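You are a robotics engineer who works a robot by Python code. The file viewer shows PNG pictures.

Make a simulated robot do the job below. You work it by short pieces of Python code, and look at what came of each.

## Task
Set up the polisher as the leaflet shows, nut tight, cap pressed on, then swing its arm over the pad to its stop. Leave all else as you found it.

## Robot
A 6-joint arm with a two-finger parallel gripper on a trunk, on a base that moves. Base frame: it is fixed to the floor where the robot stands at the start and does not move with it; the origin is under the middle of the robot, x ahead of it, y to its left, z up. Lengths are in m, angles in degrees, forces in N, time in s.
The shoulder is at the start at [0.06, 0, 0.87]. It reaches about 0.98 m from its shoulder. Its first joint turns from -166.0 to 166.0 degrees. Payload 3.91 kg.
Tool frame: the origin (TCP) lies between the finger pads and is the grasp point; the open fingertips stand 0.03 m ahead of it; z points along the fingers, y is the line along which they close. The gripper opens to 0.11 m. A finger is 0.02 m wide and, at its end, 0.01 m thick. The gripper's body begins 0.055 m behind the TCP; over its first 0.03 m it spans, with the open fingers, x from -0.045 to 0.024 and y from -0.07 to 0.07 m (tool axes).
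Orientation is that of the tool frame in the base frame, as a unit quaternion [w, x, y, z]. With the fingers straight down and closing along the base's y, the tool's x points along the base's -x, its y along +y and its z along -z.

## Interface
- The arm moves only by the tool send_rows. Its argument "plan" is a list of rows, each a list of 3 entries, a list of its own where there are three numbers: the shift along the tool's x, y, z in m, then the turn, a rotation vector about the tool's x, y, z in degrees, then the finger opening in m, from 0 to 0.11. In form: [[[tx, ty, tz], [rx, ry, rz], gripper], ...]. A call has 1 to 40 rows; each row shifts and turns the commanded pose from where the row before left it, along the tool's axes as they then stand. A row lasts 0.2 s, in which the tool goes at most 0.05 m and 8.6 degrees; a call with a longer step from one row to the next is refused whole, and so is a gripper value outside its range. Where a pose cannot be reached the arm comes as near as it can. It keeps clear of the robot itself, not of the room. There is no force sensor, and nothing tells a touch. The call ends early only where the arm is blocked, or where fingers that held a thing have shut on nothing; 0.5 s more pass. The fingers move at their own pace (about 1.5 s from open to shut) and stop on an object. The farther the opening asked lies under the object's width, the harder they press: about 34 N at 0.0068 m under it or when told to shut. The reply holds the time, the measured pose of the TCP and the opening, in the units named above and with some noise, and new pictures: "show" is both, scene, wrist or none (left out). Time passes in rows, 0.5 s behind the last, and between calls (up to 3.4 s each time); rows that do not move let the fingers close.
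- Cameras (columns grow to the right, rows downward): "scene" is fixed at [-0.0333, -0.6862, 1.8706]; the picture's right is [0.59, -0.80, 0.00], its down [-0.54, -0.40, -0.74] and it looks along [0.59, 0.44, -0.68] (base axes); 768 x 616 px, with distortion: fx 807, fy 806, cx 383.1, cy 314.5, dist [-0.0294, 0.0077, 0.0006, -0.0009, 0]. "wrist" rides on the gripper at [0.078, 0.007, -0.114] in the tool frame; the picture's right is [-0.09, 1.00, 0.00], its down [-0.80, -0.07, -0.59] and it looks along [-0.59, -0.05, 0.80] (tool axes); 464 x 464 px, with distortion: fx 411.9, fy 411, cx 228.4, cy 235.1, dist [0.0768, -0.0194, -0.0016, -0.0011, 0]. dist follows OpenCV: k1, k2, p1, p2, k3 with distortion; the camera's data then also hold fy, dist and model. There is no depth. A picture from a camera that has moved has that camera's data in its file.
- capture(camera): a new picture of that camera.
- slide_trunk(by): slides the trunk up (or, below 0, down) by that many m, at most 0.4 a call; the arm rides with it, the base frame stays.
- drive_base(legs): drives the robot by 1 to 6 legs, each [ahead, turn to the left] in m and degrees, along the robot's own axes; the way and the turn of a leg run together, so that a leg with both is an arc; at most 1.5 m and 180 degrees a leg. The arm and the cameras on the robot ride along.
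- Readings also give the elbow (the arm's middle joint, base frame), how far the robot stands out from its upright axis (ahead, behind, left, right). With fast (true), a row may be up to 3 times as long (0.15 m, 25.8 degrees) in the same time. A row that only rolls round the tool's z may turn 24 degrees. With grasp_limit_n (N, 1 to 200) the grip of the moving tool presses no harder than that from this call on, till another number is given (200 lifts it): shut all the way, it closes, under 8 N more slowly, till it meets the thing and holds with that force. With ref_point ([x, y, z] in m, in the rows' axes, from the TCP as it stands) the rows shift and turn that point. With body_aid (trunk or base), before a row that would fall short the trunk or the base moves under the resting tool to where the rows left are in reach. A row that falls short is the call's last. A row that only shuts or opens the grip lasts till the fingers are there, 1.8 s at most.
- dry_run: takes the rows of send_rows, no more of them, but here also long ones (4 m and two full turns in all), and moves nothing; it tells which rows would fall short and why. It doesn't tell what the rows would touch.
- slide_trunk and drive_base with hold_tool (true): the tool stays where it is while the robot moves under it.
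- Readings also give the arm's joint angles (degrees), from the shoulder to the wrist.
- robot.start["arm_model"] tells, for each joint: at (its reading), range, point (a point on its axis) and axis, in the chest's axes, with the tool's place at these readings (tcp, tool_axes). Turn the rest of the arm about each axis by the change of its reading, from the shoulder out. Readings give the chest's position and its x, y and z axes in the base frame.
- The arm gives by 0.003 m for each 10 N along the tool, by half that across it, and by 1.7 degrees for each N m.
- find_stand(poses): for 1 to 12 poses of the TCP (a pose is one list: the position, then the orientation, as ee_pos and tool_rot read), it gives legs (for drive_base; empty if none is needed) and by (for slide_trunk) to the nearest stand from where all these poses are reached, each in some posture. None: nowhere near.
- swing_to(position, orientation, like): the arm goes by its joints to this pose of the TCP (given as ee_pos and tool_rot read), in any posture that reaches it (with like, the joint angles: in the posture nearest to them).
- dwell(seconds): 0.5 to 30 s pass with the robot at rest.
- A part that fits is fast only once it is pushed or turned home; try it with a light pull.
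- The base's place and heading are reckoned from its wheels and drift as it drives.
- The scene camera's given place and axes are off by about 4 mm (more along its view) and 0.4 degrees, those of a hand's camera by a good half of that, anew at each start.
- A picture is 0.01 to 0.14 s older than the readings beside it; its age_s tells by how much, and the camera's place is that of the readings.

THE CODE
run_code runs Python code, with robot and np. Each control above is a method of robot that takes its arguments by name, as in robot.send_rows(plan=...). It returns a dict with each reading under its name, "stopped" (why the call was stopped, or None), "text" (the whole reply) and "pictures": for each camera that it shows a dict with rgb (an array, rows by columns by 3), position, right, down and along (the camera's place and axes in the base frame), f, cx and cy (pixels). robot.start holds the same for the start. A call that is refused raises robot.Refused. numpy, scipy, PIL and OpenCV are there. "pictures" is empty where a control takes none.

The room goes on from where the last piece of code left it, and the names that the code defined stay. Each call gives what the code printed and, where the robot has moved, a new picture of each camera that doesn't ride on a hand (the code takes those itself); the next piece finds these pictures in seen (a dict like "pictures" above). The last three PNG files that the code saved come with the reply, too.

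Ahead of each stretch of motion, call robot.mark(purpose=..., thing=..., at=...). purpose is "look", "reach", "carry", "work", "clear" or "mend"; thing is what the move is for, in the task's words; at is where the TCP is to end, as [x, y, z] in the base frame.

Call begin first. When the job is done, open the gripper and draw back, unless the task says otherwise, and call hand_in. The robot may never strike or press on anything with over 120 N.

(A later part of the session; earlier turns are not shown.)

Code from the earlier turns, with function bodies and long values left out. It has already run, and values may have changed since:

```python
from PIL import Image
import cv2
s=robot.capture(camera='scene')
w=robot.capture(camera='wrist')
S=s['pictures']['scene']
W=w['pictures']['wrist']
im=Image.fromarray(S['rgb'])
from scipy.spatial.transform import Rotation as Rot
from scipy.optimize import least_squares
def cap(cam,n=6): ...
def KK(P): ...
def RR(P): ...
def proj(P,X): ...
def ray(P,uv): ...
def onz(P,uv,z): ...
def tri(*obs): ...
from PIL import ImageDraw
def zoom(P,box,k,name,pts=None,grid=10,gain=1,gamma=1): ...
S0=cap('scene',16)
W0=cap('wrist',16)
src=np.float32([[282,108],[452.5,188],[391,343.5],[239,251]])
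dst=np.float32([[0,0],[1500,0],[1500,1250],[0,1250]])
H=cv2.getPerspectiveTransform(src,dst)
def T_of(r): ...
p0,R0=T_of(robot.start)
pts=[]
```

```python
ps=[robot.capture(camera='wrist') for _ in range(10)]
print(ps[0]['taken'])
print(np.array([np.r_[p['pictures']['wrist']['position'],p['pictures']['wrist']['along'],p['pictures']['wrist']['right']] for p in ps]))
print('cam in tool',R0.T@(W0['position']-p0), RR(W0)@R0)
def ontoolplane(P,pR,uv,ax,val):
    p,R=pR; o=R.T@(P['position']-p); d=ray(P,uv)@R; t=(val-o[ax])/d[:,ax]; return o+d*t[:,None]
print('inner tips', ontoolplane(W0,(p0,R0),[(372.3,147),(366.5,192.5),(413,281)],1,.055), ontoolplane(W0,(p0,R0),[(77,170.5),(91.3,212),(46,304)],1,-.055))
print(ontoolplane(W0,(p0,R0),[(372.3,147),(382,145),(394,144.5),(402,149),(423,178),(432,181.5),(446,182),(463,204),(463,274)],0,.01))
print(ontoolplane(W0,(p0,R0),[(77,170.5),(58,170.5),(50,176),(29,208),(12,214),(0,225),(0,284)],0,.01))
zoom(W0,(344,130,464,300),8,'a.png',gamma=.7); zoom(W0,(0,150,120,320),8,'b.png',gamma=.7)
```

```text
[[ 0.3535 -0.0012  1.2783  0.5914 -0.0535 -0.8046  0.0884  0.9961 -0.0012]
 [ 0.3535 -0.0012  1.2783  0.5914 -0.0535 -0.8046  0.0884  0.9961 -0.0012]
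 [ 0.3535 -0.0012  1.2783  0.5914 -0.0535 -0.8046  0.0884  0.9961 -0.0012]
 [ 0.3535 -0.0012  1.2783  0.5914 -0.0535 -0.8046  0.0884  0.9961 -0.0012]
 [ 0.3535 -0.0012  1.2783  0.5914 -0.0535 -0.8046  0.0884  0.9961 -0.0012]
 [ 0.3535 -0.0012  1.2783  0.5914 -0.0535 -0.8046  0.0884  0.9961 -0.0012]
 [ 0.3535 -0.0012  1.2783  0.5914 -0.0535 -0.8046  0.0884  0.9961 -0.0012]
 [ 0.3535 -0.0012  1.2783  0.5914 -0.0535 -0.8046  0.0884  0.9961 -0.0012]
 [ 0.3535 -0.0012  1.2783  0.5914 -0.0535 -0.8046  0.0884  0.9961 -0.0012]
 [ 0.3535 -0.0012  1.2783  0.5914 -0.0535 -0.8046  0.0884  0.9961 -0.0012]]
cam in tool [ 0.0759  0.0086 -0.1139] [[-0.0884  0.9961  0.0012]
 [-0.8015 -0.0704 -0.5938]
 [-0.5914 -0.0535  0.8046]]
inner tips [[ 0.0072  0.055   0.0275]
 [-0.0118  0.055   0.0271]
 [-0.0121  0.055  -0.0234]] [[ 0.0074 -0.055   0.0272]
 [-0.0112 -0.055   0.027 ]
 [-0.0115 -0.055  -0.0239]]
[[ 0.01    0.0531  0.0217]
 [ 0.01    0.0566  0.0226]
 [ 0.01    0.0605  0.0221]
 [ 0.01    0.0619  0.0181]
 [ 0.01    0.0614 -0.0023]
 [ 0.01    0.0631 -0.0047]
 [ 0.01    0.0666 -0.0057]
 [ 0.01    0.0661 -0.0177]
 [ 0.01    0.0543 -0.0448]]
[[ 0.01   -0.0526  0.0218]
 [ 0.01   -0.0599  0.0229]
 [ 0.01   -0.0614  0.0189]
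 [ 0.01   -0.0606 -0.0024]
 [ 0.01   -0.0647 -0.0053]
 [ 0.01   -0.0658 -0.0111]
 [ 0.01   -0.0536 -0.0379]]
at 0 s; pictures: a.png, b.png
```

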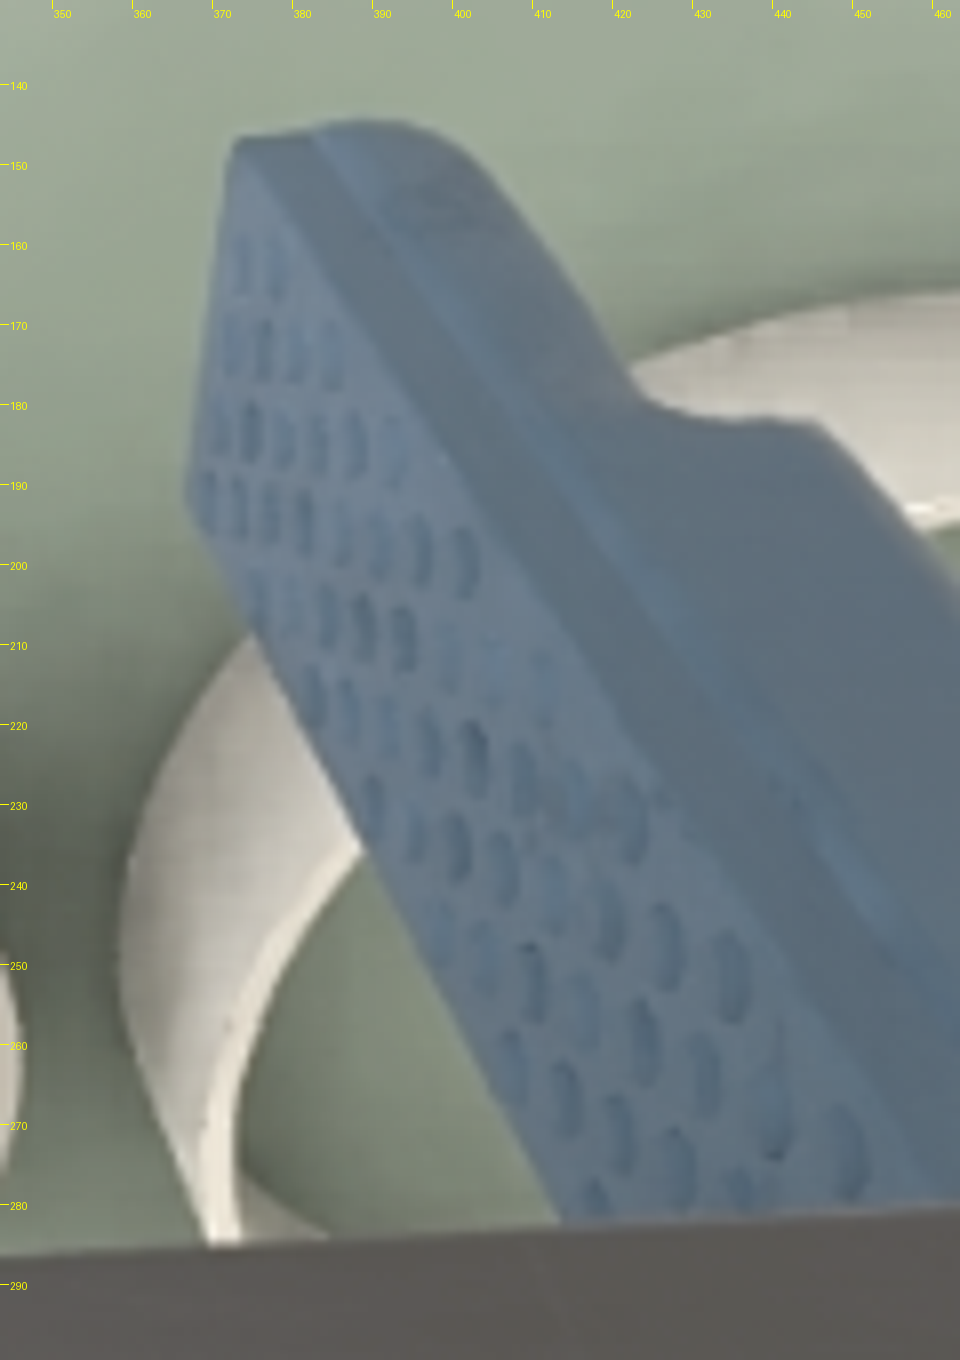

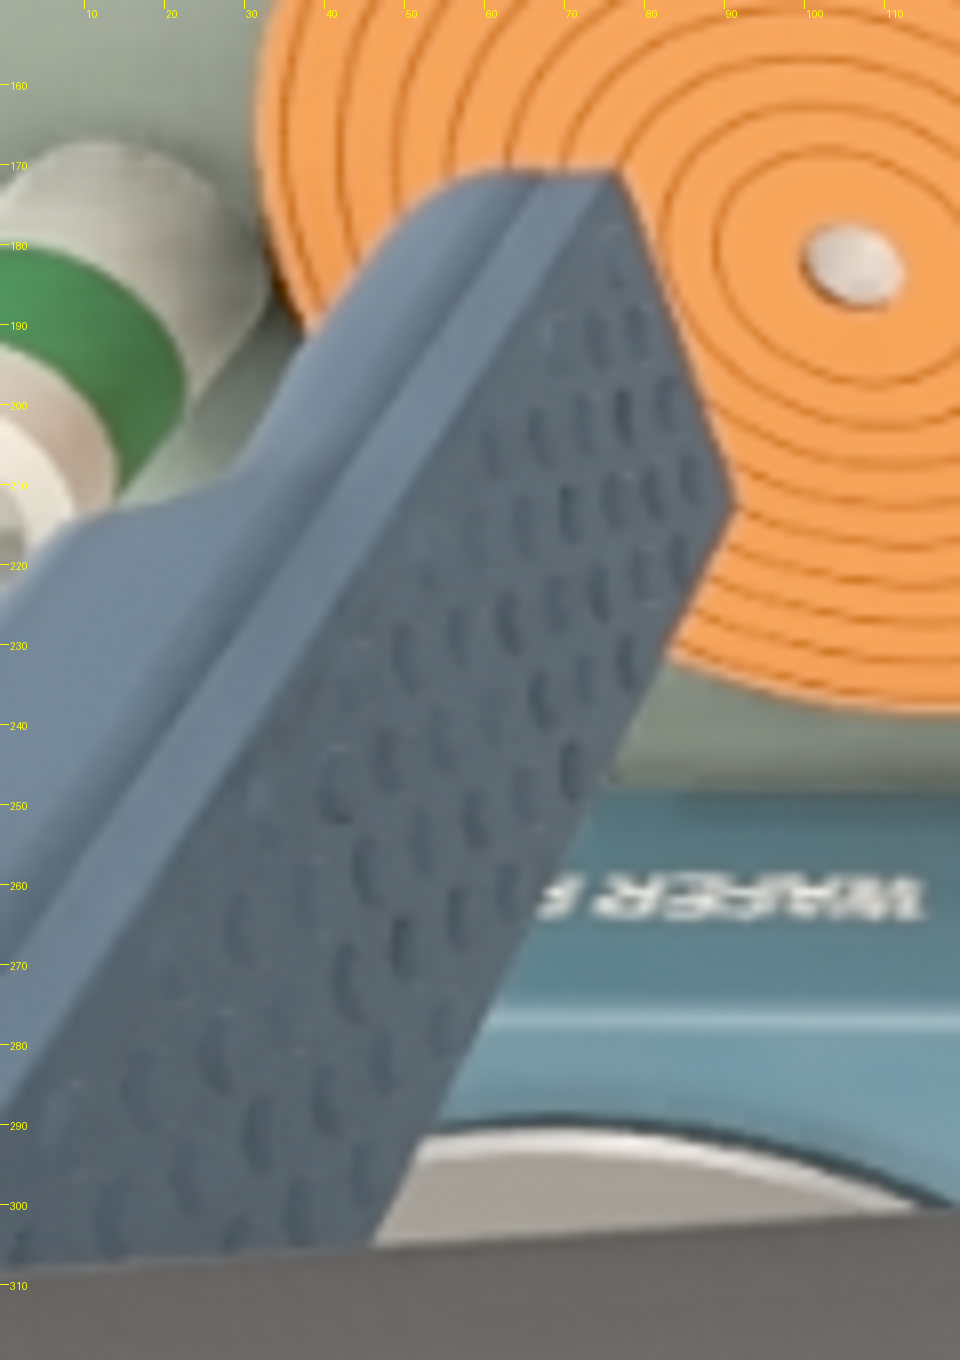

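```python
from scipy.ndimage import map_coordinates, gaussian_filter1d
def circ(c,r,a,Rm=None):
    a=np.radians(np.asarray(a,float)); L=np.c_[np.cos(a),np.sin(a),0*a]*r
    if Rm is not None: L=L@Rm.T
    return np.array(c,float)+L
def snap(P,uv,nrm,w=3,minc=4):
    t=np.arange(-w-1,w+1.01,.1); out=[]; img=P['rgb'].astype(float)
    for p,n in zip(uv,nrm):
        if not(3<p[0]<img.shape[1]-4 and 3<p[1]<img.shape[0]-4): continue
        tg=np.array([-n[1],n[0]]); pr=0
        x0=max(int(p[0]-w-8),0);y0=max(int(p[1]-w-8),0); sub=img[y0:int(p[1]+w+9),x0:int(p[0]+w+9)]
        for s in (-.7,0,.7):
            q=p+s*tg+t[:,None]*n
            pr=pr+np.array([map_coordinates(sub[:,:,c],[q[:,1]-y0,q[:,0]-x0],order=3,mode='nearest') for c in range(3)])/3
        g=np.linalg.norm(gaussian_filter1d(pr,4,axis=1,order=1),axis=0)*10
        i=10+np.argmax(g[10:-10])
        if g[i]<minc or i==10 or i==len(t)-11: continue
        out.append(p+t[i]*n)
    return np.array(out).reshape(-1,2)
def cedge(P,c,r,a0=0,a1=360,n=48,w=3,Rm=None,minc=4):
    a=np.linspace(a0,a1,n,endpoint=False); uv=proj(P,circ(c,r,a,Rm)); tg=proj(P,circ(c,r,a+.5,Rm))-uv
    tg/=np.linalg.norm(tg,axis=1)[:,None]; return snap(P,uv,np.c_[tg[:,1],-tg[:,0]],w,minc)
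def cres(P,uv,c,r,Rm=None):
    # residual in px of image points against a circle
    Rm=np.eye(3) if Rm is None else Rm
    o=(P['position']-np.array(c))@Rm
    def f(u):
        d=ray(P,u)@Rm; X=o+d*(-o[2]/d[:,2])[:,None]; return np.linalg.norm(X[:,:2],axis=1)-r
    e=f(uv); g=np.hypot(f(uv+[.1,0])-e,f(uv+[0,.1])-e)*10; return e/g
def cfit(P,uv,z,r=None):
    X=np.atleast_2d(onz(P,uv,z))[:,:2]
    s=np.linalg.lstsq(np.c_[2*X,np.ones(len(X))],(X**2).sum(1),rcond=None)[0]; x0=[s[0],s[1],np.sqrt(s[2]+s[0]**2+s[1]**2)]
    o=least_squares(lambda x:cres(P,np.array(uv,float),[x[0],x[1],z],x[2] if r is None else r),x0,loss='cauchy',f_scale=.3,x_scale=.001)
    return np.array([o.x[0],o.x[1],z]),(o.x[2] if r is None else r),o.fun
def ctrack(P,uv,z,rng=((0,360),),w=2,n=48,thr=.6):
    c,r,_=cfit(P,uv,z)
    for ww in (w,1.3):
        E=np.vstack([cedge(P,c,r,a,b,max(4,int(n*(b-a)/360)),ww) for a,b in rng]); c,r,e=cfit(P,E,z)
    return E[abs(e)<thr],c,r
def ledge(P,a,b,n=20,w=2):
    a=np.array(a,float);b=np.array(b,float);t=(b-a)/np.linalg.norm(b-a)
    return snap(P,np.linspace(a,b,n),np.tile([t[1],-t[0]],(n,1)),w)
ES={};EW={}
for n,uv,z,rng in [('pad',[(291.7,439),(340,399),(388.5,436),(338,476.5)],.875,((-60,130),)),
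  ('platen',[(260.6,338),(306,305),(346.7,333),(302,365)],.877,((-50,120),(170,260))),
  ('gw',[(252.5,377),(264,367.5),(275,375),(263,384)],.855,((0,360),)),
  ('yw',[(298.4,403),(303,393.5),(315,389.3),(326,393.5),(329.5,399)],.855,((-30,120),)),
  ('cap',[(258.4,422),(265.5,415.7),(272.2,421),(265,426.3)],.858,((-40,140),)),
  ('well',[(401.3,362),(457,323),(513.2,365),(458,403)],.9,((-60,120),)),
  ('hub',[(441.2,353),(457,342),(473.6,354),(457,365)],.92,((0,360),)),
  ('holder',[(444.5,295),(456,287.3),(468,295.5),(456,303.3)],.92,((-60,110),)),
  ('armo',[(502,417),(527,398),(556.8,421),(532,440.5)],.95,((-70,-25),(25,110))),
  ('armi',[(509,418),(528,403),(549.5,421),(531,434.3)],.95,((110,290),)),
  ('pivot',[(578.2,352),(591,343.3),(606.3,354),(593,363.3)],1.0,((0,360),)),
  ('carrier',[(403.6,508),(424,490.5),(445.2,508),(424,525)],.875,((-70,-5),(50,110))),
  ('nut',[(135.2,320),(143,314),(150.6,319.5),(143,324.3)],.855,((-30,140),)),
  ('ring',[(166.5,294),(228,254),(275,284),(240,318),(200,321)],.895,((-40,50),)),
  ]:
    ES[n],c,r=ctrack(S0,uv,z,rng); print(n,len(ES[n]),c,round(r,4))
for n,uv,z,rng in [('pad',[(31.5,165),(90,113),(176.5,190),(118,238.5)],.875,((-10,265),)),
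  ('platen',[(222.4,269),(288,219),(345.7,262),(232,292)],.877,((65,100),(140,220),(260,300))),
  ('gw',[(268.6,189),(286,173.3),(303,187.5),(285,203.2)],.855,((0,360),)),
  ('yw',[(193,180.4),(215.6,201),(194,219.5),(174,210)],.855,((-70,220),)),
  ('cap',[(205.8,133),(216,122),(227.3,133),(216.5,143)],.858,((-100,80),))]:
    EW[n],c,r=ctrack(W0,uv,z,rng); print(n,len(EW[n]),c,round(r,4))
zoom(S0,(100,240,380,490),5,'a.png',pts=np.vstack(list(ES.values())),grid=20)
zoom(S0,(380,270,660,540),5,'b.png',pts=np.vstack(list(ES.values())),grid=20)
zoom(W0,(0,70,464,320),3,'c.png',grid=20,pts=np.vstack(list(EW.values())))
```

```text
pad 24 [ 0.5722 -0.1549  0.875 ] 0.0754
platen 34 [0.7111 0.0392 0.877 ] 0.0764
gw 48 [0.6078 0.0433 0.855 ] 0.0193
yw 20 [ 0.6151 -0.0634  0.855 ] 0.0256
cap 24 [ 0.5326 -0.0292  0.858 ] 0.0109
well 24 [ 0.7972 -0.2257  0.9   ] 0.0924
hub 45 [ 0.795  -0.2262  0.92  ] 0.0267
holder 22 [ 0.9172 -0.1457  0.92  ] 0.0209
armo 17 [ 0.7177 -0.4     0.95  ] 0.0402
armi 24 [ 0.7175 -0.3997  0.95  ] 0.0304
pivot 43 [ 0.8478 -0.4296  1.    ] 0.0215
carrier 16 [ 0.5406 -0.336   0.875 ] 0.0302
nut 22 [0.58   0.3218 0.855 ] 0.0136
ring 12 [0.7041 0.2322 0.895 ] 0.0964
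pad 36 [ 0.5666 -0.1561  0.875 ] 0.0771
platen 19 [0.7104 0.038  0.877 ] 0.079
gw 48 [0.6032 0.044  0.855 ] 0.0198
yw 38 [ 0.6099 -0.0671  0.855 ] 0.0271
cap 22 [ 0.5274 -0.0306  0.858 ] 0.0102
at 0 s; pictures: a.png, b.png, c.png
```

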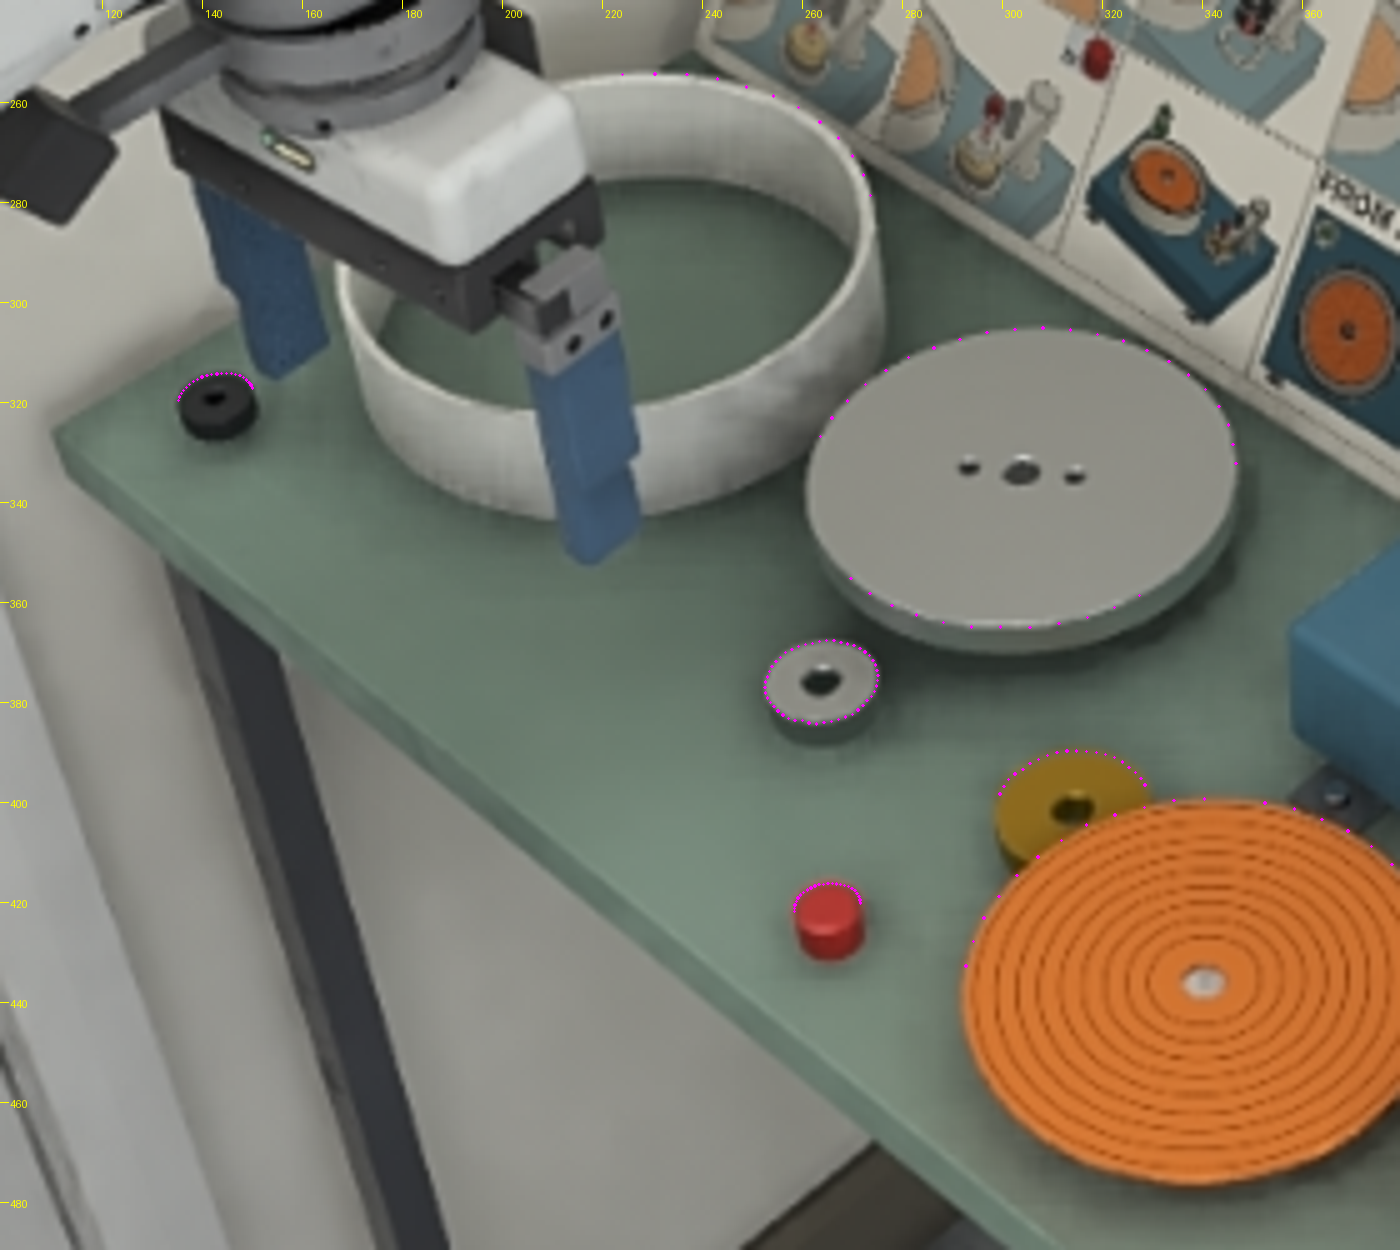

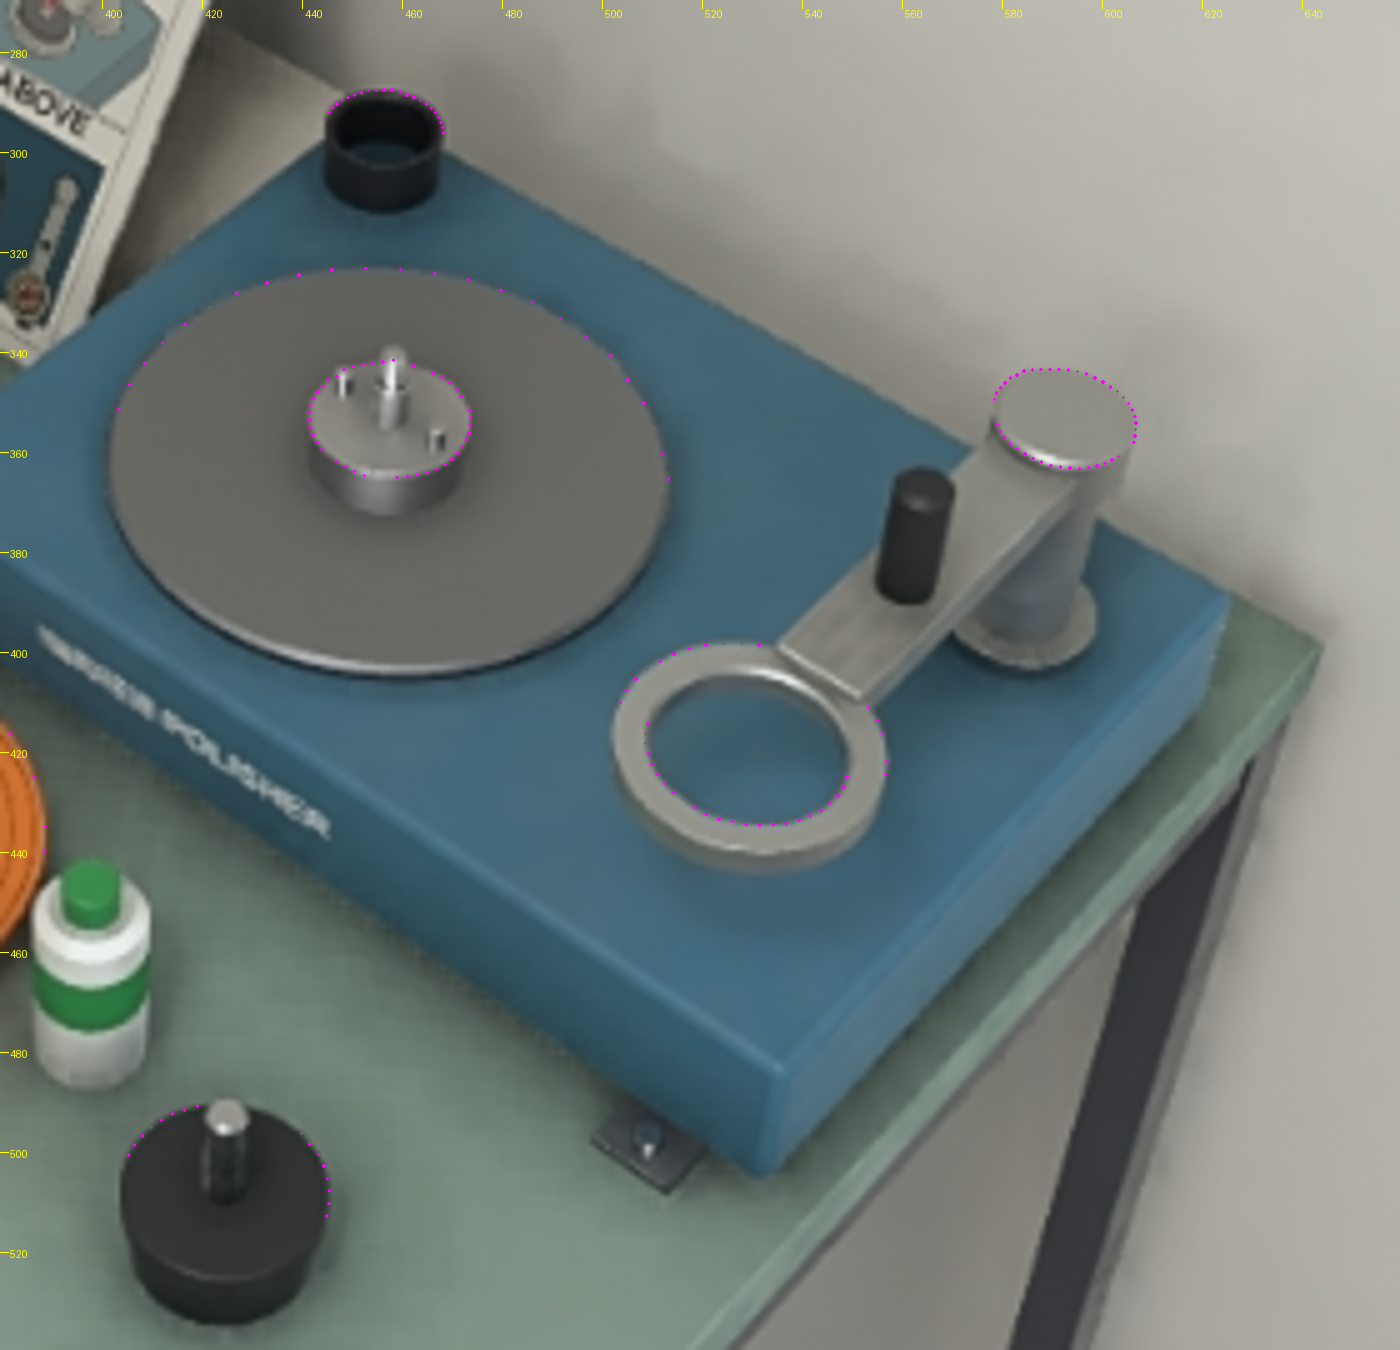

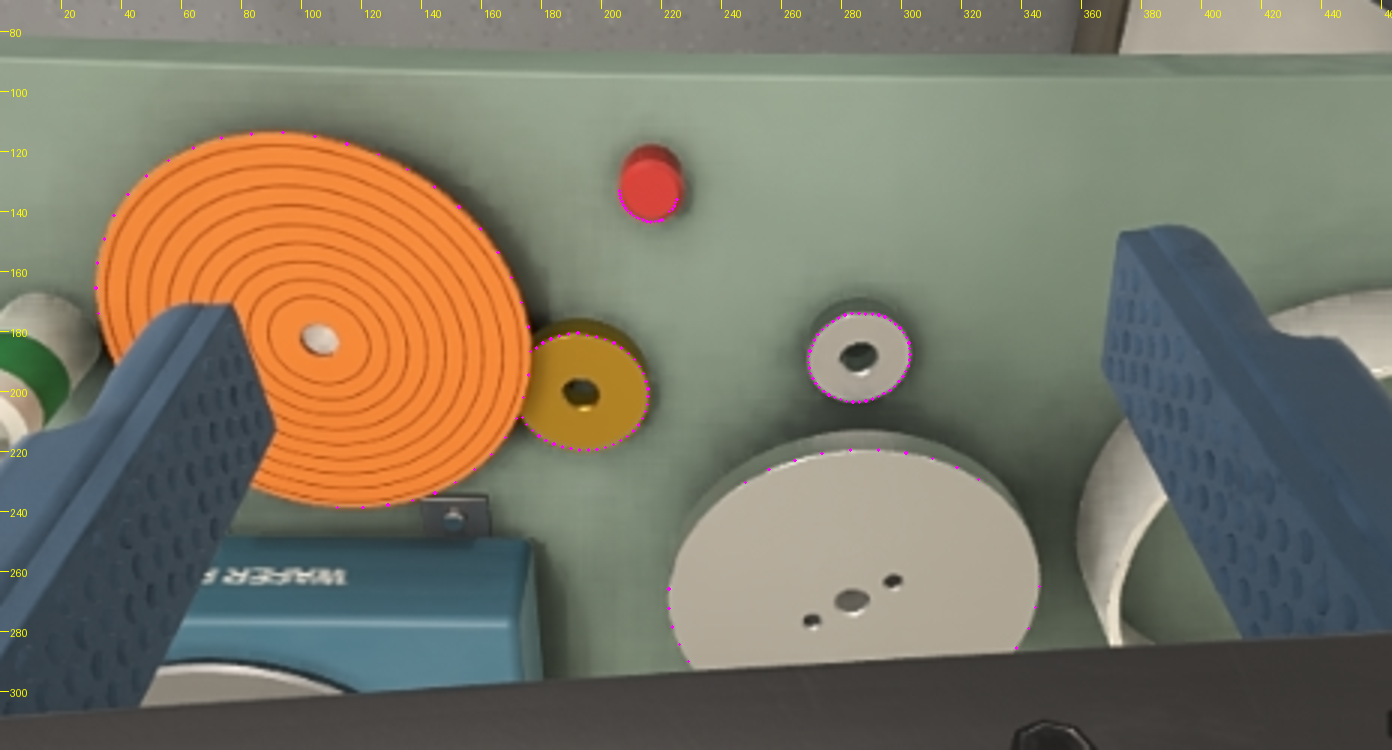

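```python
CT=np.array([0.0759,0.0086,-0.1139]); CR=RR(W0)@R0   # reported mount (position, axes rows) in the tool frame
def corr(P,x):
    Q=dict(P); M=RR(P); Q['position']=P['position']+x[:3]@M
    M2=Rot.from_rotvec(x[3:6]).as_matrix()@M; Q['right'],Q['down'],Q['along']=M2; return Q
class BA:
    def __init__(s): s.v={}; s.terms={}
    def var(s,n,x): s.v[n]=np.array(x,float)
    def solve(s,free=None,show=True):
        free=free or list(s.v); idx=np.cumsum([0]+[len(s.v[k]) for k in free])
        def un(x):
            v=dict(s.v); v.update({k:x[idx[i]:idx[i+1]] for i,k in enumerate(free)}); return v
        class Rec(dict):
            def __getitem__(d,k): d.used.add(k); return dict.__getitem__(d,k)
        T=[]
        for n,t in s.terms.items():
            d=Rec(s.v); d.used=set(); r=np.ravel(t(d))
            if d.used&set(free): T.append((t,d.used,len(r),n))
        off=np.cumsum([0]+[t[2] for t in T])
        def f(x): v=un(x); return np.concatenate([np.ravel(t[0](v)) for t in T])
        def J(x):
            f0=f(x); M=np.zeros((len(f0),len(x)))
            for i,k in enumerate(free):
                for j in range(idx[i],idx[i+1]):
                    y=x.copy(); y[j]+=1e-6; v=un(y)
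                    for m,t in enumerate(T):
                        if k in t[1]: M[off[m]:off[m+1],j]=(np.ravel(t[0](v))-f0[off[m]:off[m+1]])/1e-6
            return M
        o=least_squares(f,np.concatenate([s.v[k] for k in free]),jac=J,loss='soft_l1',f_scale=1.5,x_scale=.001,max_nfev=40,ftol=1e-5)
        s.v=un(o.x); sd=np.sqrt(np.diag(np.linalg.pinv(o.jac.T@o.jac)))
        if show:
            print('cost',o.cost,len(o.fun))
            for i,k in enumerate(free): print(k,s.v[k],'+-',sd[idx[i]:idx[i+1]])
            print({t[3]:round(float(np.sqrt(np.mean(o.fun[off[m]:off[m+1]]**2))),1) for m,t in enumerate(T) if np.sqrt(np.mean(o.fun[off[m]:off[m+1]]**2))>1.2})
B=BA(); B.var('s',np.zeros(6)); B.var('w',np.zeros(6))
B.terms['ps']=lambda v:v['s']/np.r_[.004,.004,.008,[np.radians(.4)]*3]
B.terms['pw']=lambda v:v['w']/np.r_[.0025,.0025,.004,[np.radians(.25)]*3]
SC=lambda v:corr(S0,v['s']); W0C=lambda v:corr(W0,v['w'])
for n in EW:
    c,r,_=cfit(W0,EW[n],.88); B.var(n,np.r_[c,r])
    B.terms['s_'+n]=lambda v,n=n:cres(SC(v),ES[n],v[n][:3],v[n][3])/.5
    B.terms['w0_'+n]=lambda v,n=n:cres(W0C(v),EW[n],v[n][:3],v[n][3])/.6
B.var('fing',[.0095,.029])
def tips(v,g=.11): 
    a,z=v['fing']; return np.array([[a,g/2,z],[-a,g/2,z],[a,-g/2,z],[-a,-g/2,z]])
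B.terms['pf']=lambda v:(v['fing']-[.01,.03])/[.001,.003]
B.terms['wf']=lambda v:(proj(W0C(v),p0+tips(v)@R0.T)-[(372.3,146.6),(366.4,192.5),(76.7,170.5),(91.4,212.3)])/.7
B.terms['wf2']=lambda v:np.r_[ontoolplane(W0C(v),(p0,R0),[(413.3,281.5)],1,.055)[0,0]+v['fing'][0],ontoolplane(W0C(v),(p0,R0),[(46.3,304.5)],1,-.055)[0,0]+v['fing'][0]]/.0004
B.terms['sf']=lambda v:(proj(SC(v),p0+tips(v)[:2]@R0.T)-[(154.5,315.5),(165.2,308)])/1.
B.solve()
S=SC(B.v); W=W0C(B.v)
print(R0.T@(W['position']-p0))
for z in (.84,.85,.86,.87):
    print(z,'edge w',onz(W,[(5,88.7),(230,94),(455,94.5)],z)[:,:2].ravel(),'s',onz(S,[(111.5,326),(456.5,606),(644,399)],z)[:,:2].ravel())
```

```text
cost 142.7415577957455 341
s [-0.0022 -0.0001 -0.0072  0.0008  0.0061 -0.0053] +- [0.0035 0.0029 0.0091 0.0024 0.0031 0.0026]
w [ 0.0001 -0.0023  0.0001 -0.0021  0.0013  0.0011] +- [0.0005 0.0014 0.0019 0.0028 0.0029 0.0018]
pad [ 0.5579 -0.1521  0.8846  0.0749] +- [0.0021 0.0015 0.0045 0.0007]
platen [0.6906 0.0359 0.8941 0.0752] +- [0.0035 0.0012 0.0048 0.0007]
gw [0.5904 0.0419 0.87   0.0191] +- [0.0025 0.001  0.0048 0.0002]
yw [ 0.5969 -0.0647  0.8699  0.0259] +- [0.0025 0.001  0.0047 0.0003]
cap [ 0.5125 -0.0289  0.8886  0.0088] +- [0.0017 0.0007 0.0045 0.0002]
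fing [0.0096 0.0288] +- [0.0001 0.0023]
{'s_cap': 5.4}
[ 0.0777  0.0089 -0.1124]
0.84 edge w [ 0.4668 -0.2412  0.4892 -0.0127  0.5126  0.2176] s [ 0.534   0.3826  0.4471 -0.4415  0.9506 -0.4961]
0.85 edge w [ 0.4641 -0.2357  0.4861 -0.0124  0.509   0.2126] s [ 0.5285  0.3723  0.4424 -0.4439  0.941  -0.498 ]
0.86 edge w [ 0.4615 -0.2302  0.4829 -0.0121  0.5053  0.2076] s [ 0.523   0.3619  0.4377 -0.4463  0.9314 -0.4998]
0.87 edge w [ 0.4589 -0.2247  0.4798 -0.0119  0.5016  0.2026] s [ 0.5174  0.3516  0.433  -0.4487  0.9219 -0.5017]
at 0 s; pictures: none, as the robot has not moved
```

```python
def lres(P,uv,a,d):
    n=np.cross(np.array(a)-P['position'],d); n/=np.linalg.norm(n); return ray(P,uv)@n*P['f']
B.var('cap',[.519,-.029,.873,.0108])
B.var('tab',[.855,.485,np.radians(-5.7)])
tl=lambda v:([v['tab'][1],0,v['tab'][0]],[-np.sin(v['tab'][2]),np.cos(v['tab'][2]),0])
B.terms['w0_tab']=lambda v:lres(W0C(v),[(5,88.7),(120,92),(230,94),(340,95),(455,94.5)],*tl(v))/.7
B.terms['s_tab']=lambda v:lres(SC(v),[(111.5,326.5),(240,431.5),(370,536),(456.5,606)],*tl(v))/.7
B.solve()
S=SC(B.v); W=W0C(B.v)
zoom(S0,(430,330,485,380),22,'a.png',grid=5); zoom(S0,(280,320,330,345),22,'b.png',grid=5); zoom(W0,(260,252,310,287),22,'c.png',grid=5)
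```

```text
cost 14.5942545332872 350
s [-0.0007 -0.0012 -0.0002  0.0018  0.008  -0.0048] +- [0.0032 0.0029 0.0073 0.0024 0.0028 0.0025]
w [ 0.0002 -0.0023 -0.     -0.0021  0.0015  0.0007] +- [0.0005 0.0014 0.0019 0.0027 0.0028 0.0017]
pad [ 0.5574 -0.1518  0.8856  0.0748] +- [0.0018 0.0013 0.0041 0.0006]
platen [0.6897 0.0357 0.8949 0.0749] +- [0.0029 0.0011 0.0043 0.0006]
gw [0.5902 0.0418 0.8705 0.019 ] +- [0.0021 0.001  0.0044 0.0002]
yw [ 0.5963 -0.0646  0.871   0.0259] +- [0.0021 0.0009 0.0043 0.0002]
cap [ 0.5167 -0.0295  0.8738  0.0102] +- [0.0015 0.0007 0.0042 0.0003]
fing [0.0096 0.0288] +- [0.0001 0.0023]
tab [ 0.865   0.4828 -0.1013] +- [0.0079 0.0027 0.0027]
{}
at 0 s; pictures: a.png, b.png, c.png
```

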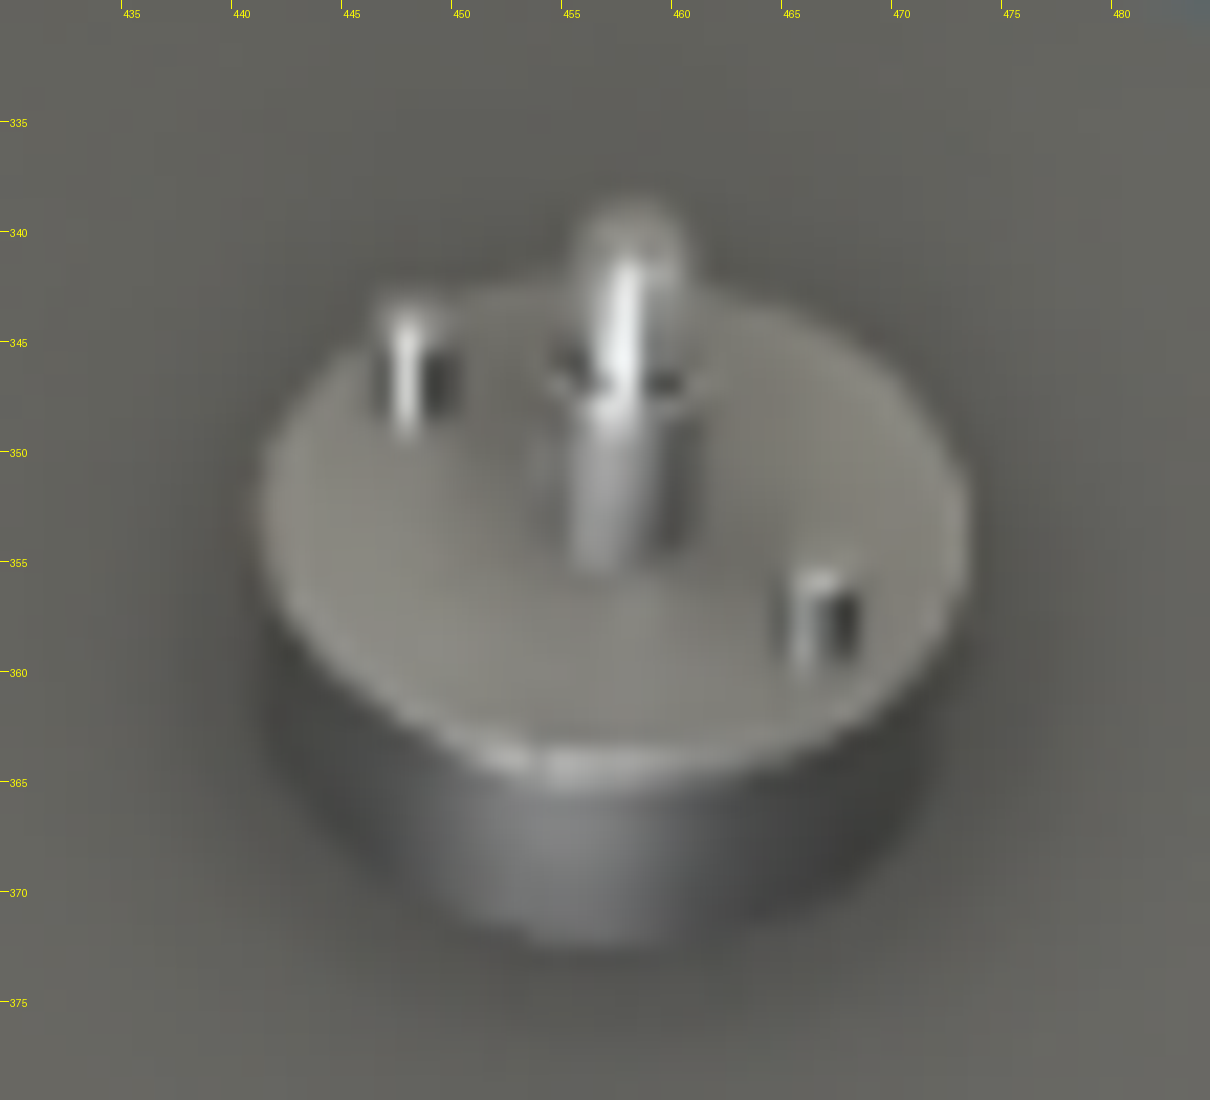

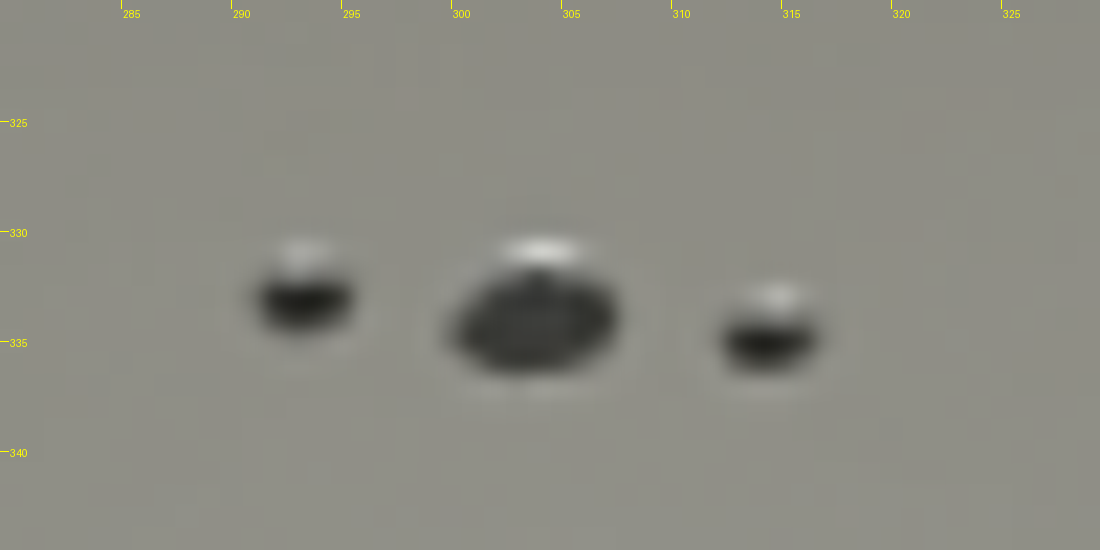

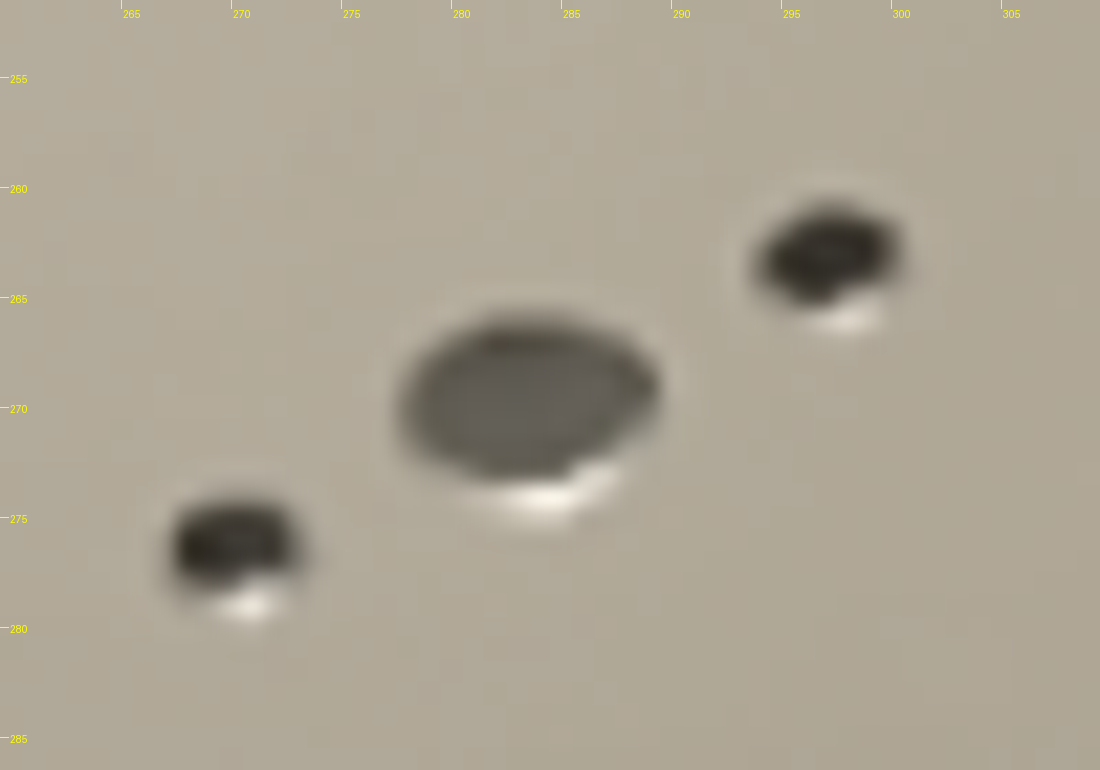

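```python
def zon(P,uv,xy):
    d=ray(P,uv)[0];o=P['position'];t=(np.array(xy[:2])-o[:2])@d[:2]/(d[:2]@d[:2]); return round(o[2]+t*d[2],4)
def zfit(P,uv,c,r,z0):
    return round(least_squares(lambda z:cres(P,np.atleast_2d(np.array(uv,float)),[c[0],c[1],z[0]],r),[z0],x_scale=.001).x[0],4)
v=B.v
print('platen bottom',zfit(S,(302,370.3),v['platen'],.075,.88),zfit(W,(288,212.3),v['platen'],.075,.88))
print('gw bottom',zfit(S,(263,388.5),v['gw'],.019,.86),zfit(W,(286,168.5),v['gw'],.019,.86))
print('yw bottom',zfit(W,(193,175.3),v['yw'],.026,.86))
print('cap bottom',zfit(S,(265.5,431.5),v['cap'],.0105,.86),zfit(W,(216.5,117.3),v['cap'],.0105,.86))
print('pad bottom',zfit(S,(338,476.6),v['pad'],.075,.88))
h=onz(W,[(297.2,263.3),(283.5,269.9),(270.2,276.6),(277.5,270),(289.5,269.5),(293.9,263.5),(300.4,263)],v['platen'][2]);print(h,np.degrees(np.arctan2(*(h[0]-h[2])[[1,0]])))
h=onz(S,[(293.3,332.6),(303.8,333.7),(314.4,334.6)],v['platen'][2]);print(h,np.degrees(np.arctan2(*(h[0]-h[2])[[1,0]])))
zt=.858
c=onz(S,(532,505),zt);print('base corner',c,zon(S,(535.5,483),c))
c=onz(S,(358,386),zt);print('base corner',c,zon(S,(357.5,364.5),c),onz(W,(177,249),zt),zon(W,(171,277),onz(W,(177,249),zt)))
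for zd in (.908,.911,.914):
    print('well',cfit(S,ES['well'],zd)[:2],onz(W,(68,292.5),zd))
wc=cfit(S,ES['well'],.911)[0]
for z in (.925,.93,.935): print('hub',cfit(S,ES['hub'],z)[:2])
hc=cfit(S,ES['hub'],.93)[0]
print('hub bottom',zfit(S,(456.5,372.5),hc,.0265,.91),'shoulder',zon(S,(457.8,346.3),hc),'stud top',zon(S,(458.3,340.3),hc))
h=onz(S,[(448.3,344.2),(466.8,355.2)],.938);print('pins',h,h.mean(0),np.degrees(np.arctan2(*(h[0]-h[1])[[1,0]])))
print('deck',onz(S,[(357.5,364.5),(535.5,483),(625.5,388.5),(452,291)],.908))
print('table',onz(S,[(111.5,326),(456.5,606),(644,399)],zt))
print('leaflet foot',onz(S,[(239,250),(386,343)],zt))
pb=cfit(S,[(570.3,395),(585,403),(598.8,394),(595,387)],.912);print('pivot base',pb[:2],zon(S,(592.2,353.3),pb[0]))
print('holder',cfit(S,[(444.3,304),(456,312),(467.3,304.5)],.908)[:2],[cfit(S,ES['holder'],z)[:2] for z in (.928,.933)])
bb=cfit(S,[(386.3,478.5),(397.5,487.5),(408.6,478.5)],zt);print('bottle',bb[:2],zon(S,(397.7,446),bb[0]),zon(S,(397.7,453),bb[0]))
cb=cfit(S,[(406,520),(424,534.5),(441.8,520)],zt);print('carrier',cb[:2],zon(S,(424.4,507.5),cb[0]),zon(S,(425,492.7),cb[0]))
rb=cfit(S,[(173,319),(200,341.5),(240,340),(276,301)],zt);print('ring',rb[:2],[cfit(S,[(166.5,294),(228,254),(275,284),(240,318.5),(200,322)],z)[:2] for z in (.90,.91)])
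print('nut',cfit(S,ES['nut'],.87)[:2])
print('arm ring',[cfit(S,ES['armi'],z)[:2] for z in (.96,.97,.98)])
```

```text
platen bottom 0.8824 0.8808
gw bottom 0.8596 0.8576
yw bottom 0.8579
cap bottom 0.8601 0.8567
pad bottom 0.8828
[[0.6805 0.0522 0.8949]
 [0.6897 0.0357 0.8949]
 [0.6994 0.0192 0.8949]
 [0.6893 0.0284 0.8949]
 [0.6897 0.043  0.8949]
 [0.6805 0.0483 0.8949]
 [0.6804 0.0561 0.8949]] 119.67711125073274
[[0.6814 0.053  0.8949]
 [0.6902 0.0363 0.8949]
 [0.6993 0.0199 0.8949]] 118.45268145289099
base corner [ 0.6398 -0.4469  0.858 ] 0.9123
base corner [ 0.6749 -0.094   0.858 ] 0.9105 [ 0.6746 -0.0975  0.858 ] 0.9121
well (array([ 0.7809, -0.221 ,  0.908 ]), np.float64(0.09150112940913925)) [ 0.6917 -0.2291  0.908 ]
well (array([ 0.7784, -0.2225,  0.911 ]), np.float64(0.09121626792599022)) [ 0.6889 -0.2273  0.911 ]
well (array([ 0.7759, -0.2239,  0.914 ]), np.float64(0.09093140644481026)) [ 0.6861 -0.2254  0.914 ]
hub (array([ 0.7817, -0.2205,  0.925 ]), np.float64(0.02649309321966493))
hub (array([ 0.7774, -0.2229,  0.93  ]), np.float64(0.026353160692237986))
hub (array([ 0.7731, -0.2254,  0.935 ]), np.float64(0.026213228164813158))
hub bottom 0.9124 shoulder 0.9462 stud top 0.9598
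pins [[ 0.7793 -0.2033  0.938 ]
 [ 0.7758 -0.2414  0.938 ]] [ 0.7776 -0.2224  0.938 ] 84.72605976308485
deck [[ 0.6772 -0.093   0.908 ]
 [ 0.6424 -0.4445  0.908 ]
 [ 0.8884 -0.4725  0.908 ]
 [ 0.9244 -0.1179  0.908 ]]
table [[ 0.5242  0.363   0.858 ]
 [ 0.4406 -0.4435  0.858 ]
 [ 0.9326 -0.4962  0.858 ]]
leaflet foot [[ 0.8259  0.3313  0.858 ]
 [ 0.786  -0.0707  0.858 ]]
pivot base (array([ 0.8382, -0.4231,  0.912 ]), np.float64(0.02307206050622142)) 0.9995
holder (array([ 0.8981, -0.1431,  0.908 ]), np.float64(0.020490833267144105)) [(array([ 0.8994, -0.1421,  0.928 ]), np.float64(0.02076456925061128)), (array([ 0.8945, -0.1449,  0.933 ]), np.float64(0.02065454524592437))]
bottle (array([ 0.5614, -0.2586,  0.858 ]), np.float64(0.016943556327622556)) 0.9366 0.9201
carrier (array([ 0.5261, -0.3316,  0.858 ]), np.float64(0.02607729916665892)) 0.8869 0.9232
ring (array([0.6838, 0.2305, 0.858 ]), np.float64(0.09646031993914402)) [(array([0.692 , 0.2395, 0.9   ]), np.float64(0.09956466801970446)), (array([0.6845, 0.23  , 0.91  ]), np.float64(0.09853995660783868))]
nut (array([0.5635, 0.3188, 0.87  ]), np.float64(0.013435872686495313))
arm ring [(array([ 0.701, -0.395,  0.96 ]), np.float64(0.030081301627759648)), (array([ 0.693 , -0.3982,  0.97  ]), np.float64(0.02975133186642747)), (array([ 0.6849, -0.4013,  0.98  ]), np.float64(0.029421362104819153))]
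at 0 s; pictures: none, as the robot has not moved
```

```python
def f(x):
    a,h,z1,z2=x
    X=np.array([[a,-h,z1],[-a,-h,z1],[a,-h,z2],[-a,-h,z2],[a,h,z2],[a,h,z1]])
    r=(proj(S,p0+X@R0.T)-[(194,306),(220.5,287),(190.5,293),(217.5,274.5),(131.5,261),(134.5,272.5)]).ravel()
    return np.r_[r,lres(W,[(5,307.5),(230,293),(460,280)],p0+R0@[a,0,z1],R0[:,1])*.5]
o=least_squares(f,[.022,.052,-.06,-.08]);print(o.x,o.fun)
print('white top',ontoolplane(S,(p0,R0),[(187,275)],0,.019),ontoolplane(S,(p0,R0),[(213,259)],0,-.019),ontoolplane(S,(p0,R0),[(128.5,246)],0,.019))
print('carrier',ontoolplane(S,(p0,R0),[(209.5,314.5),(223.5,305),(208,306.5),(222,297.5),(218,290),(227.5,330),(227.8,345)],1,-.07))
AM=robot.start['arm_model']; Q0=np.array(AM['at']); LIM=np.array(AM['range']); JI=[0,1,3,4,5,6]
def fk(q,chest,allp=False):
    R=np.eye(3);t=np.zeros(3);Ps=[]
    for i in JI:
        a=np.array(AM['axis'][i]);a/=np.linalg.norm(a);p=np.array(AM['point'][i]);Ps.append(R@p+t+chest)
        Ri=Rot.from_rotvec(a*np.radians(q[i]-Q0[i])).as_matrix(); t=R@(p-Ri@p)+t;R=R@Ri
    pe=R@np.array(AM['tcp'])+t+chest;Re=R@np.array(AM['tool_axes']).T
    return (pe,Re,np.array(Ps)) if allp else (pe,Re)
def ik(p,R,chest,q0):
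    q=np.array(q0,float)
    def f(x):
        q[JI]=x;pe,Re=fk(q,np.array(chest));return np.r_[(pe-p)*1000,np.degrees(Rot.from_matrix(Re.T@R).as_rotvec())*3]
    o=least_squares(f,np.clip(q[JI],LIM[JI,0]+.1,LIM[JI,1]-.1),bounds=(LIM[JI,0],LIM[JI,1]));q[JI]=o.x;return q.round(1),round(float(np.linalg.norm(o.fun)),1)
def Rz(a): return Rot.from_euler('z',a,degrees=True).as_matrix()
def Ry(a): return Rot.from_euler('y',a,degrees=True).as_matrix()
def Rx(a): return Rot.from_euler('x',a,degrees=True).as_matrix()
RD=np.diag([-1.,1,-1])
def Rside(psi,pitch=0): return Rz(psi)@Ry(pitch)@np.array([[0,0,1.],[1,0,0],[0,1,0]])   # y up, camera on the left
def Rtop(psi,tilt=0): return Rz(psi)@Ry(-tilt)@RD
def hd(a): return np.array([np.cos(np.radians(a)),np.sin(np.radians(a)),0])
UP=np.array([0,0,1.])
for cz in (1.0,1.1,1.17):
    ch=[0,0,cz];print(cz)
    qs=[0,30,0,120,0,-50,90]
    for n,p,R in [('plat',np.array([.69,.036,.888])-.07*hd(20),Rside(20,18)),('place',np.array([.778,-.223,.937])-.07*hd(-15),Rside(-15)),
      ('padpre',np.array([.557,-.152,.884])-.12*hd(-15),Rside(-15)),('padup',np.array([.557,-.152,.96])-.12*hd(-15),Rside(-15)),('pad',np.array([.557,-.152,.884])-.085*hd(-15),Rside(-15))]:
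        print(n,ik(p,R,ch,qs))
    qs=[0,30,0,60,0,80,0]
    for n,p,R in [('nut',[.5635,.319,.89],Rtop(30)),('spindle',[.778,-.223,.975],Rtop(0)),('spindle+',[.778,-.223,1.04],Rtop(0)),('holder',[.89,-.143,.97],Rtop(-10,35)),('holder+',[.89,-.143,1.04],Rtop(-10,35)),('arm',[.685,-.4,1.08],Rtop(-30)),('knob',[.765,-.41,1.03],Rtop(-30,25))]:
        print(n,ik(np.array(p),R,ch,qs))
```

```text
[ 0.022   0.0541 -0.0552 -0.0751] [-0.4458  0.1226 -1.0026 -0.0181  0.249   0.717  -0.3796  0.1359 -0.6248 -0.6715 -0.1782  0.0739 -0.1934  0.0439  0.1964]
white top [[ 0.019  -0.0509 -0.1007]] [[-0.019  -0.0559 -0.1024]] [[ 0.019   0.0554 -0.0955]]
carrier [[ 0.0132 -0.07   -0.0434]
 [-0.0104 -0.07   -0.0418]
 [ 0.013  -0.07   -0.0564]
 [-0.0103 -0.07   -0.0543]
 [-0.0065 -0.07   -0.0691]
 [-0.0092 -0.07    0.0001]
 [-0.005  -0.07    0.0237]]
1.0
plat (array([  8.2,  35.7,   0. , 131.2, -31. , -60.5,  97.1]), 0.0)
place (array([ 18.6,  43.4,   0. , 114.4,  -3.8, -67.8,  91.5]), 0.0)
padpre (array([  28.2,   54.2,    0. ,  147. ,  -22.9, -115. ,   81.5]), 57.1)
padup (array([  29.2,   45.1,    0. ,  147. ,  -25.5, -115. ,   83.5]), 82.0)
pad (array([  20.3,   52.6,    0. ,  147. ,   -6.8, -115. ,   87.7]), 29.4)
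nut (array([-32.4,  38.6,   0. ,  88.7,  -0. ,  52.7,   2.4]), 0.0)
spindle (array([ 17.3,  69. ,   0. ,  15.8,  -0. ,  95.3, -17.3]), 0.0)
spindle+ (array([ 17.3,  66.4,   0. ,  11.2,  -0. ,  99.6, -17.3]), 11.2)
holder (array([ 9.7, 57. ,  0. , 46.4, -0.2, 41.7,  0.4]), 0.0)
holder+ (array([ 9.7, 56.1,  0. , 37.2, -0.2, 51.7,  0.3]), 0.0)
arm (array([ 32.6,  63.3,   0. ,  11.2,  -0. , 102. ,  -2.6]), 14.1)
knob (array([30.2, 57.8,  0. , 32.7,  0.1, 64.5, -0.2]), 0.0)
1.1
plat (array([  8.2,  51.4,   0. , 126.9, -28.4, -70.5,  90.8]), 0.0)
place (array([ 18.6,  56.7,   0. , 110. ,  -3.7, -76.7,  90.8]), 0.0)
padpre (array([  23.6,   64.6,    0. ,  147. ,  -12.5, -115. ,   83.6]), 26.9)
padup (array([  27.4,   56.9,    0. ,  147. ,  -20.9, -115. ,   81.6]), 48.5)
pad (array([  19.9,   64.2,    0. ,  144.1,   -5.8, -115. ,   87.3]), 10.4)
nut (array([-32.4,  47.3,   0. ,  90.5,  -0. ,  42.2,   2.4]), 0.0)
spindle (array([ 17.3,  66.8,   0. ,  35.7,  -0. ,  77.5, -17.3]), 0.0)
spindle+ (array([ 17.3,  65.8,   0. ,  27.7,  -0. ,  86.5, -17.3]), 0.0)
holder (array([ 9.7, 62.1,  0. , 51.8, -0.3, 31. ,  0.5]), 0.0)
holder+ (array([ 9.7, 58.2,  0. , 48.7, -0.2, 38.1,  0.4]), 0.0)
arm (array([32.6, 62.2,  0. , 28.7, -0. , 89.1, -2.6]), 0.0)
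knob (array([30.2, 58.8,  0. , 46.2,  0.1, 50. , -0.3]), 0.0)
1.17
plat (array([  8.2,  62.3,   0. , 121.5, -27.6, -75.3,  88.2]), 0.0)
place (array([ 18.6,  66.3,   0. , 104.6,  -3.6, -80.9,  90.6]), 0.0)
padpre (array([  24. ,   74. ,    0. ,  141.1,  -13.2, -115. ,   82.6]), 32.5)
padup (array([  23.9,   64. ,    0. ,  147. ,  -13.2, -115. ,   83.4]), 27.5)
pad (array([  20.4,   74.3,    0. ,  136.4,   -6.9, -115. ,   86.5]), 18.3)
nut (array([-32.4,  54.5,   0. ,  89.4,  -0. ,  36.1,   2.4]), 0.0)
spindle (array([ 17.3,  70.8,   0. ,  38.5,  -0. ,  70.8, -17.3]), 0.0)
spindle+ (array([ 17.3,  67. ,   0. ,  36.1,  -0. ,  76.9, -17.3]), 0.0)
holder (array([ 9.7, 67.6,  0. , 51.9, -0.4, 25.4,  0.5]), 0.0)
holder+ (array([ 9.7, 62.1,  0. , 51.8, -0.3, 31. ,  0.5]), 0.0)
arm (array([32.6, 62.4,  0. , 39.1, -0. , 78.5, -2.6]), 0.0)
knob (array([30.2, 62.5,  0. , 49.8,  0.1, 42.7, -0.3]), 0.0)
at 0 s; pictures: none, as the robot has not moved
```

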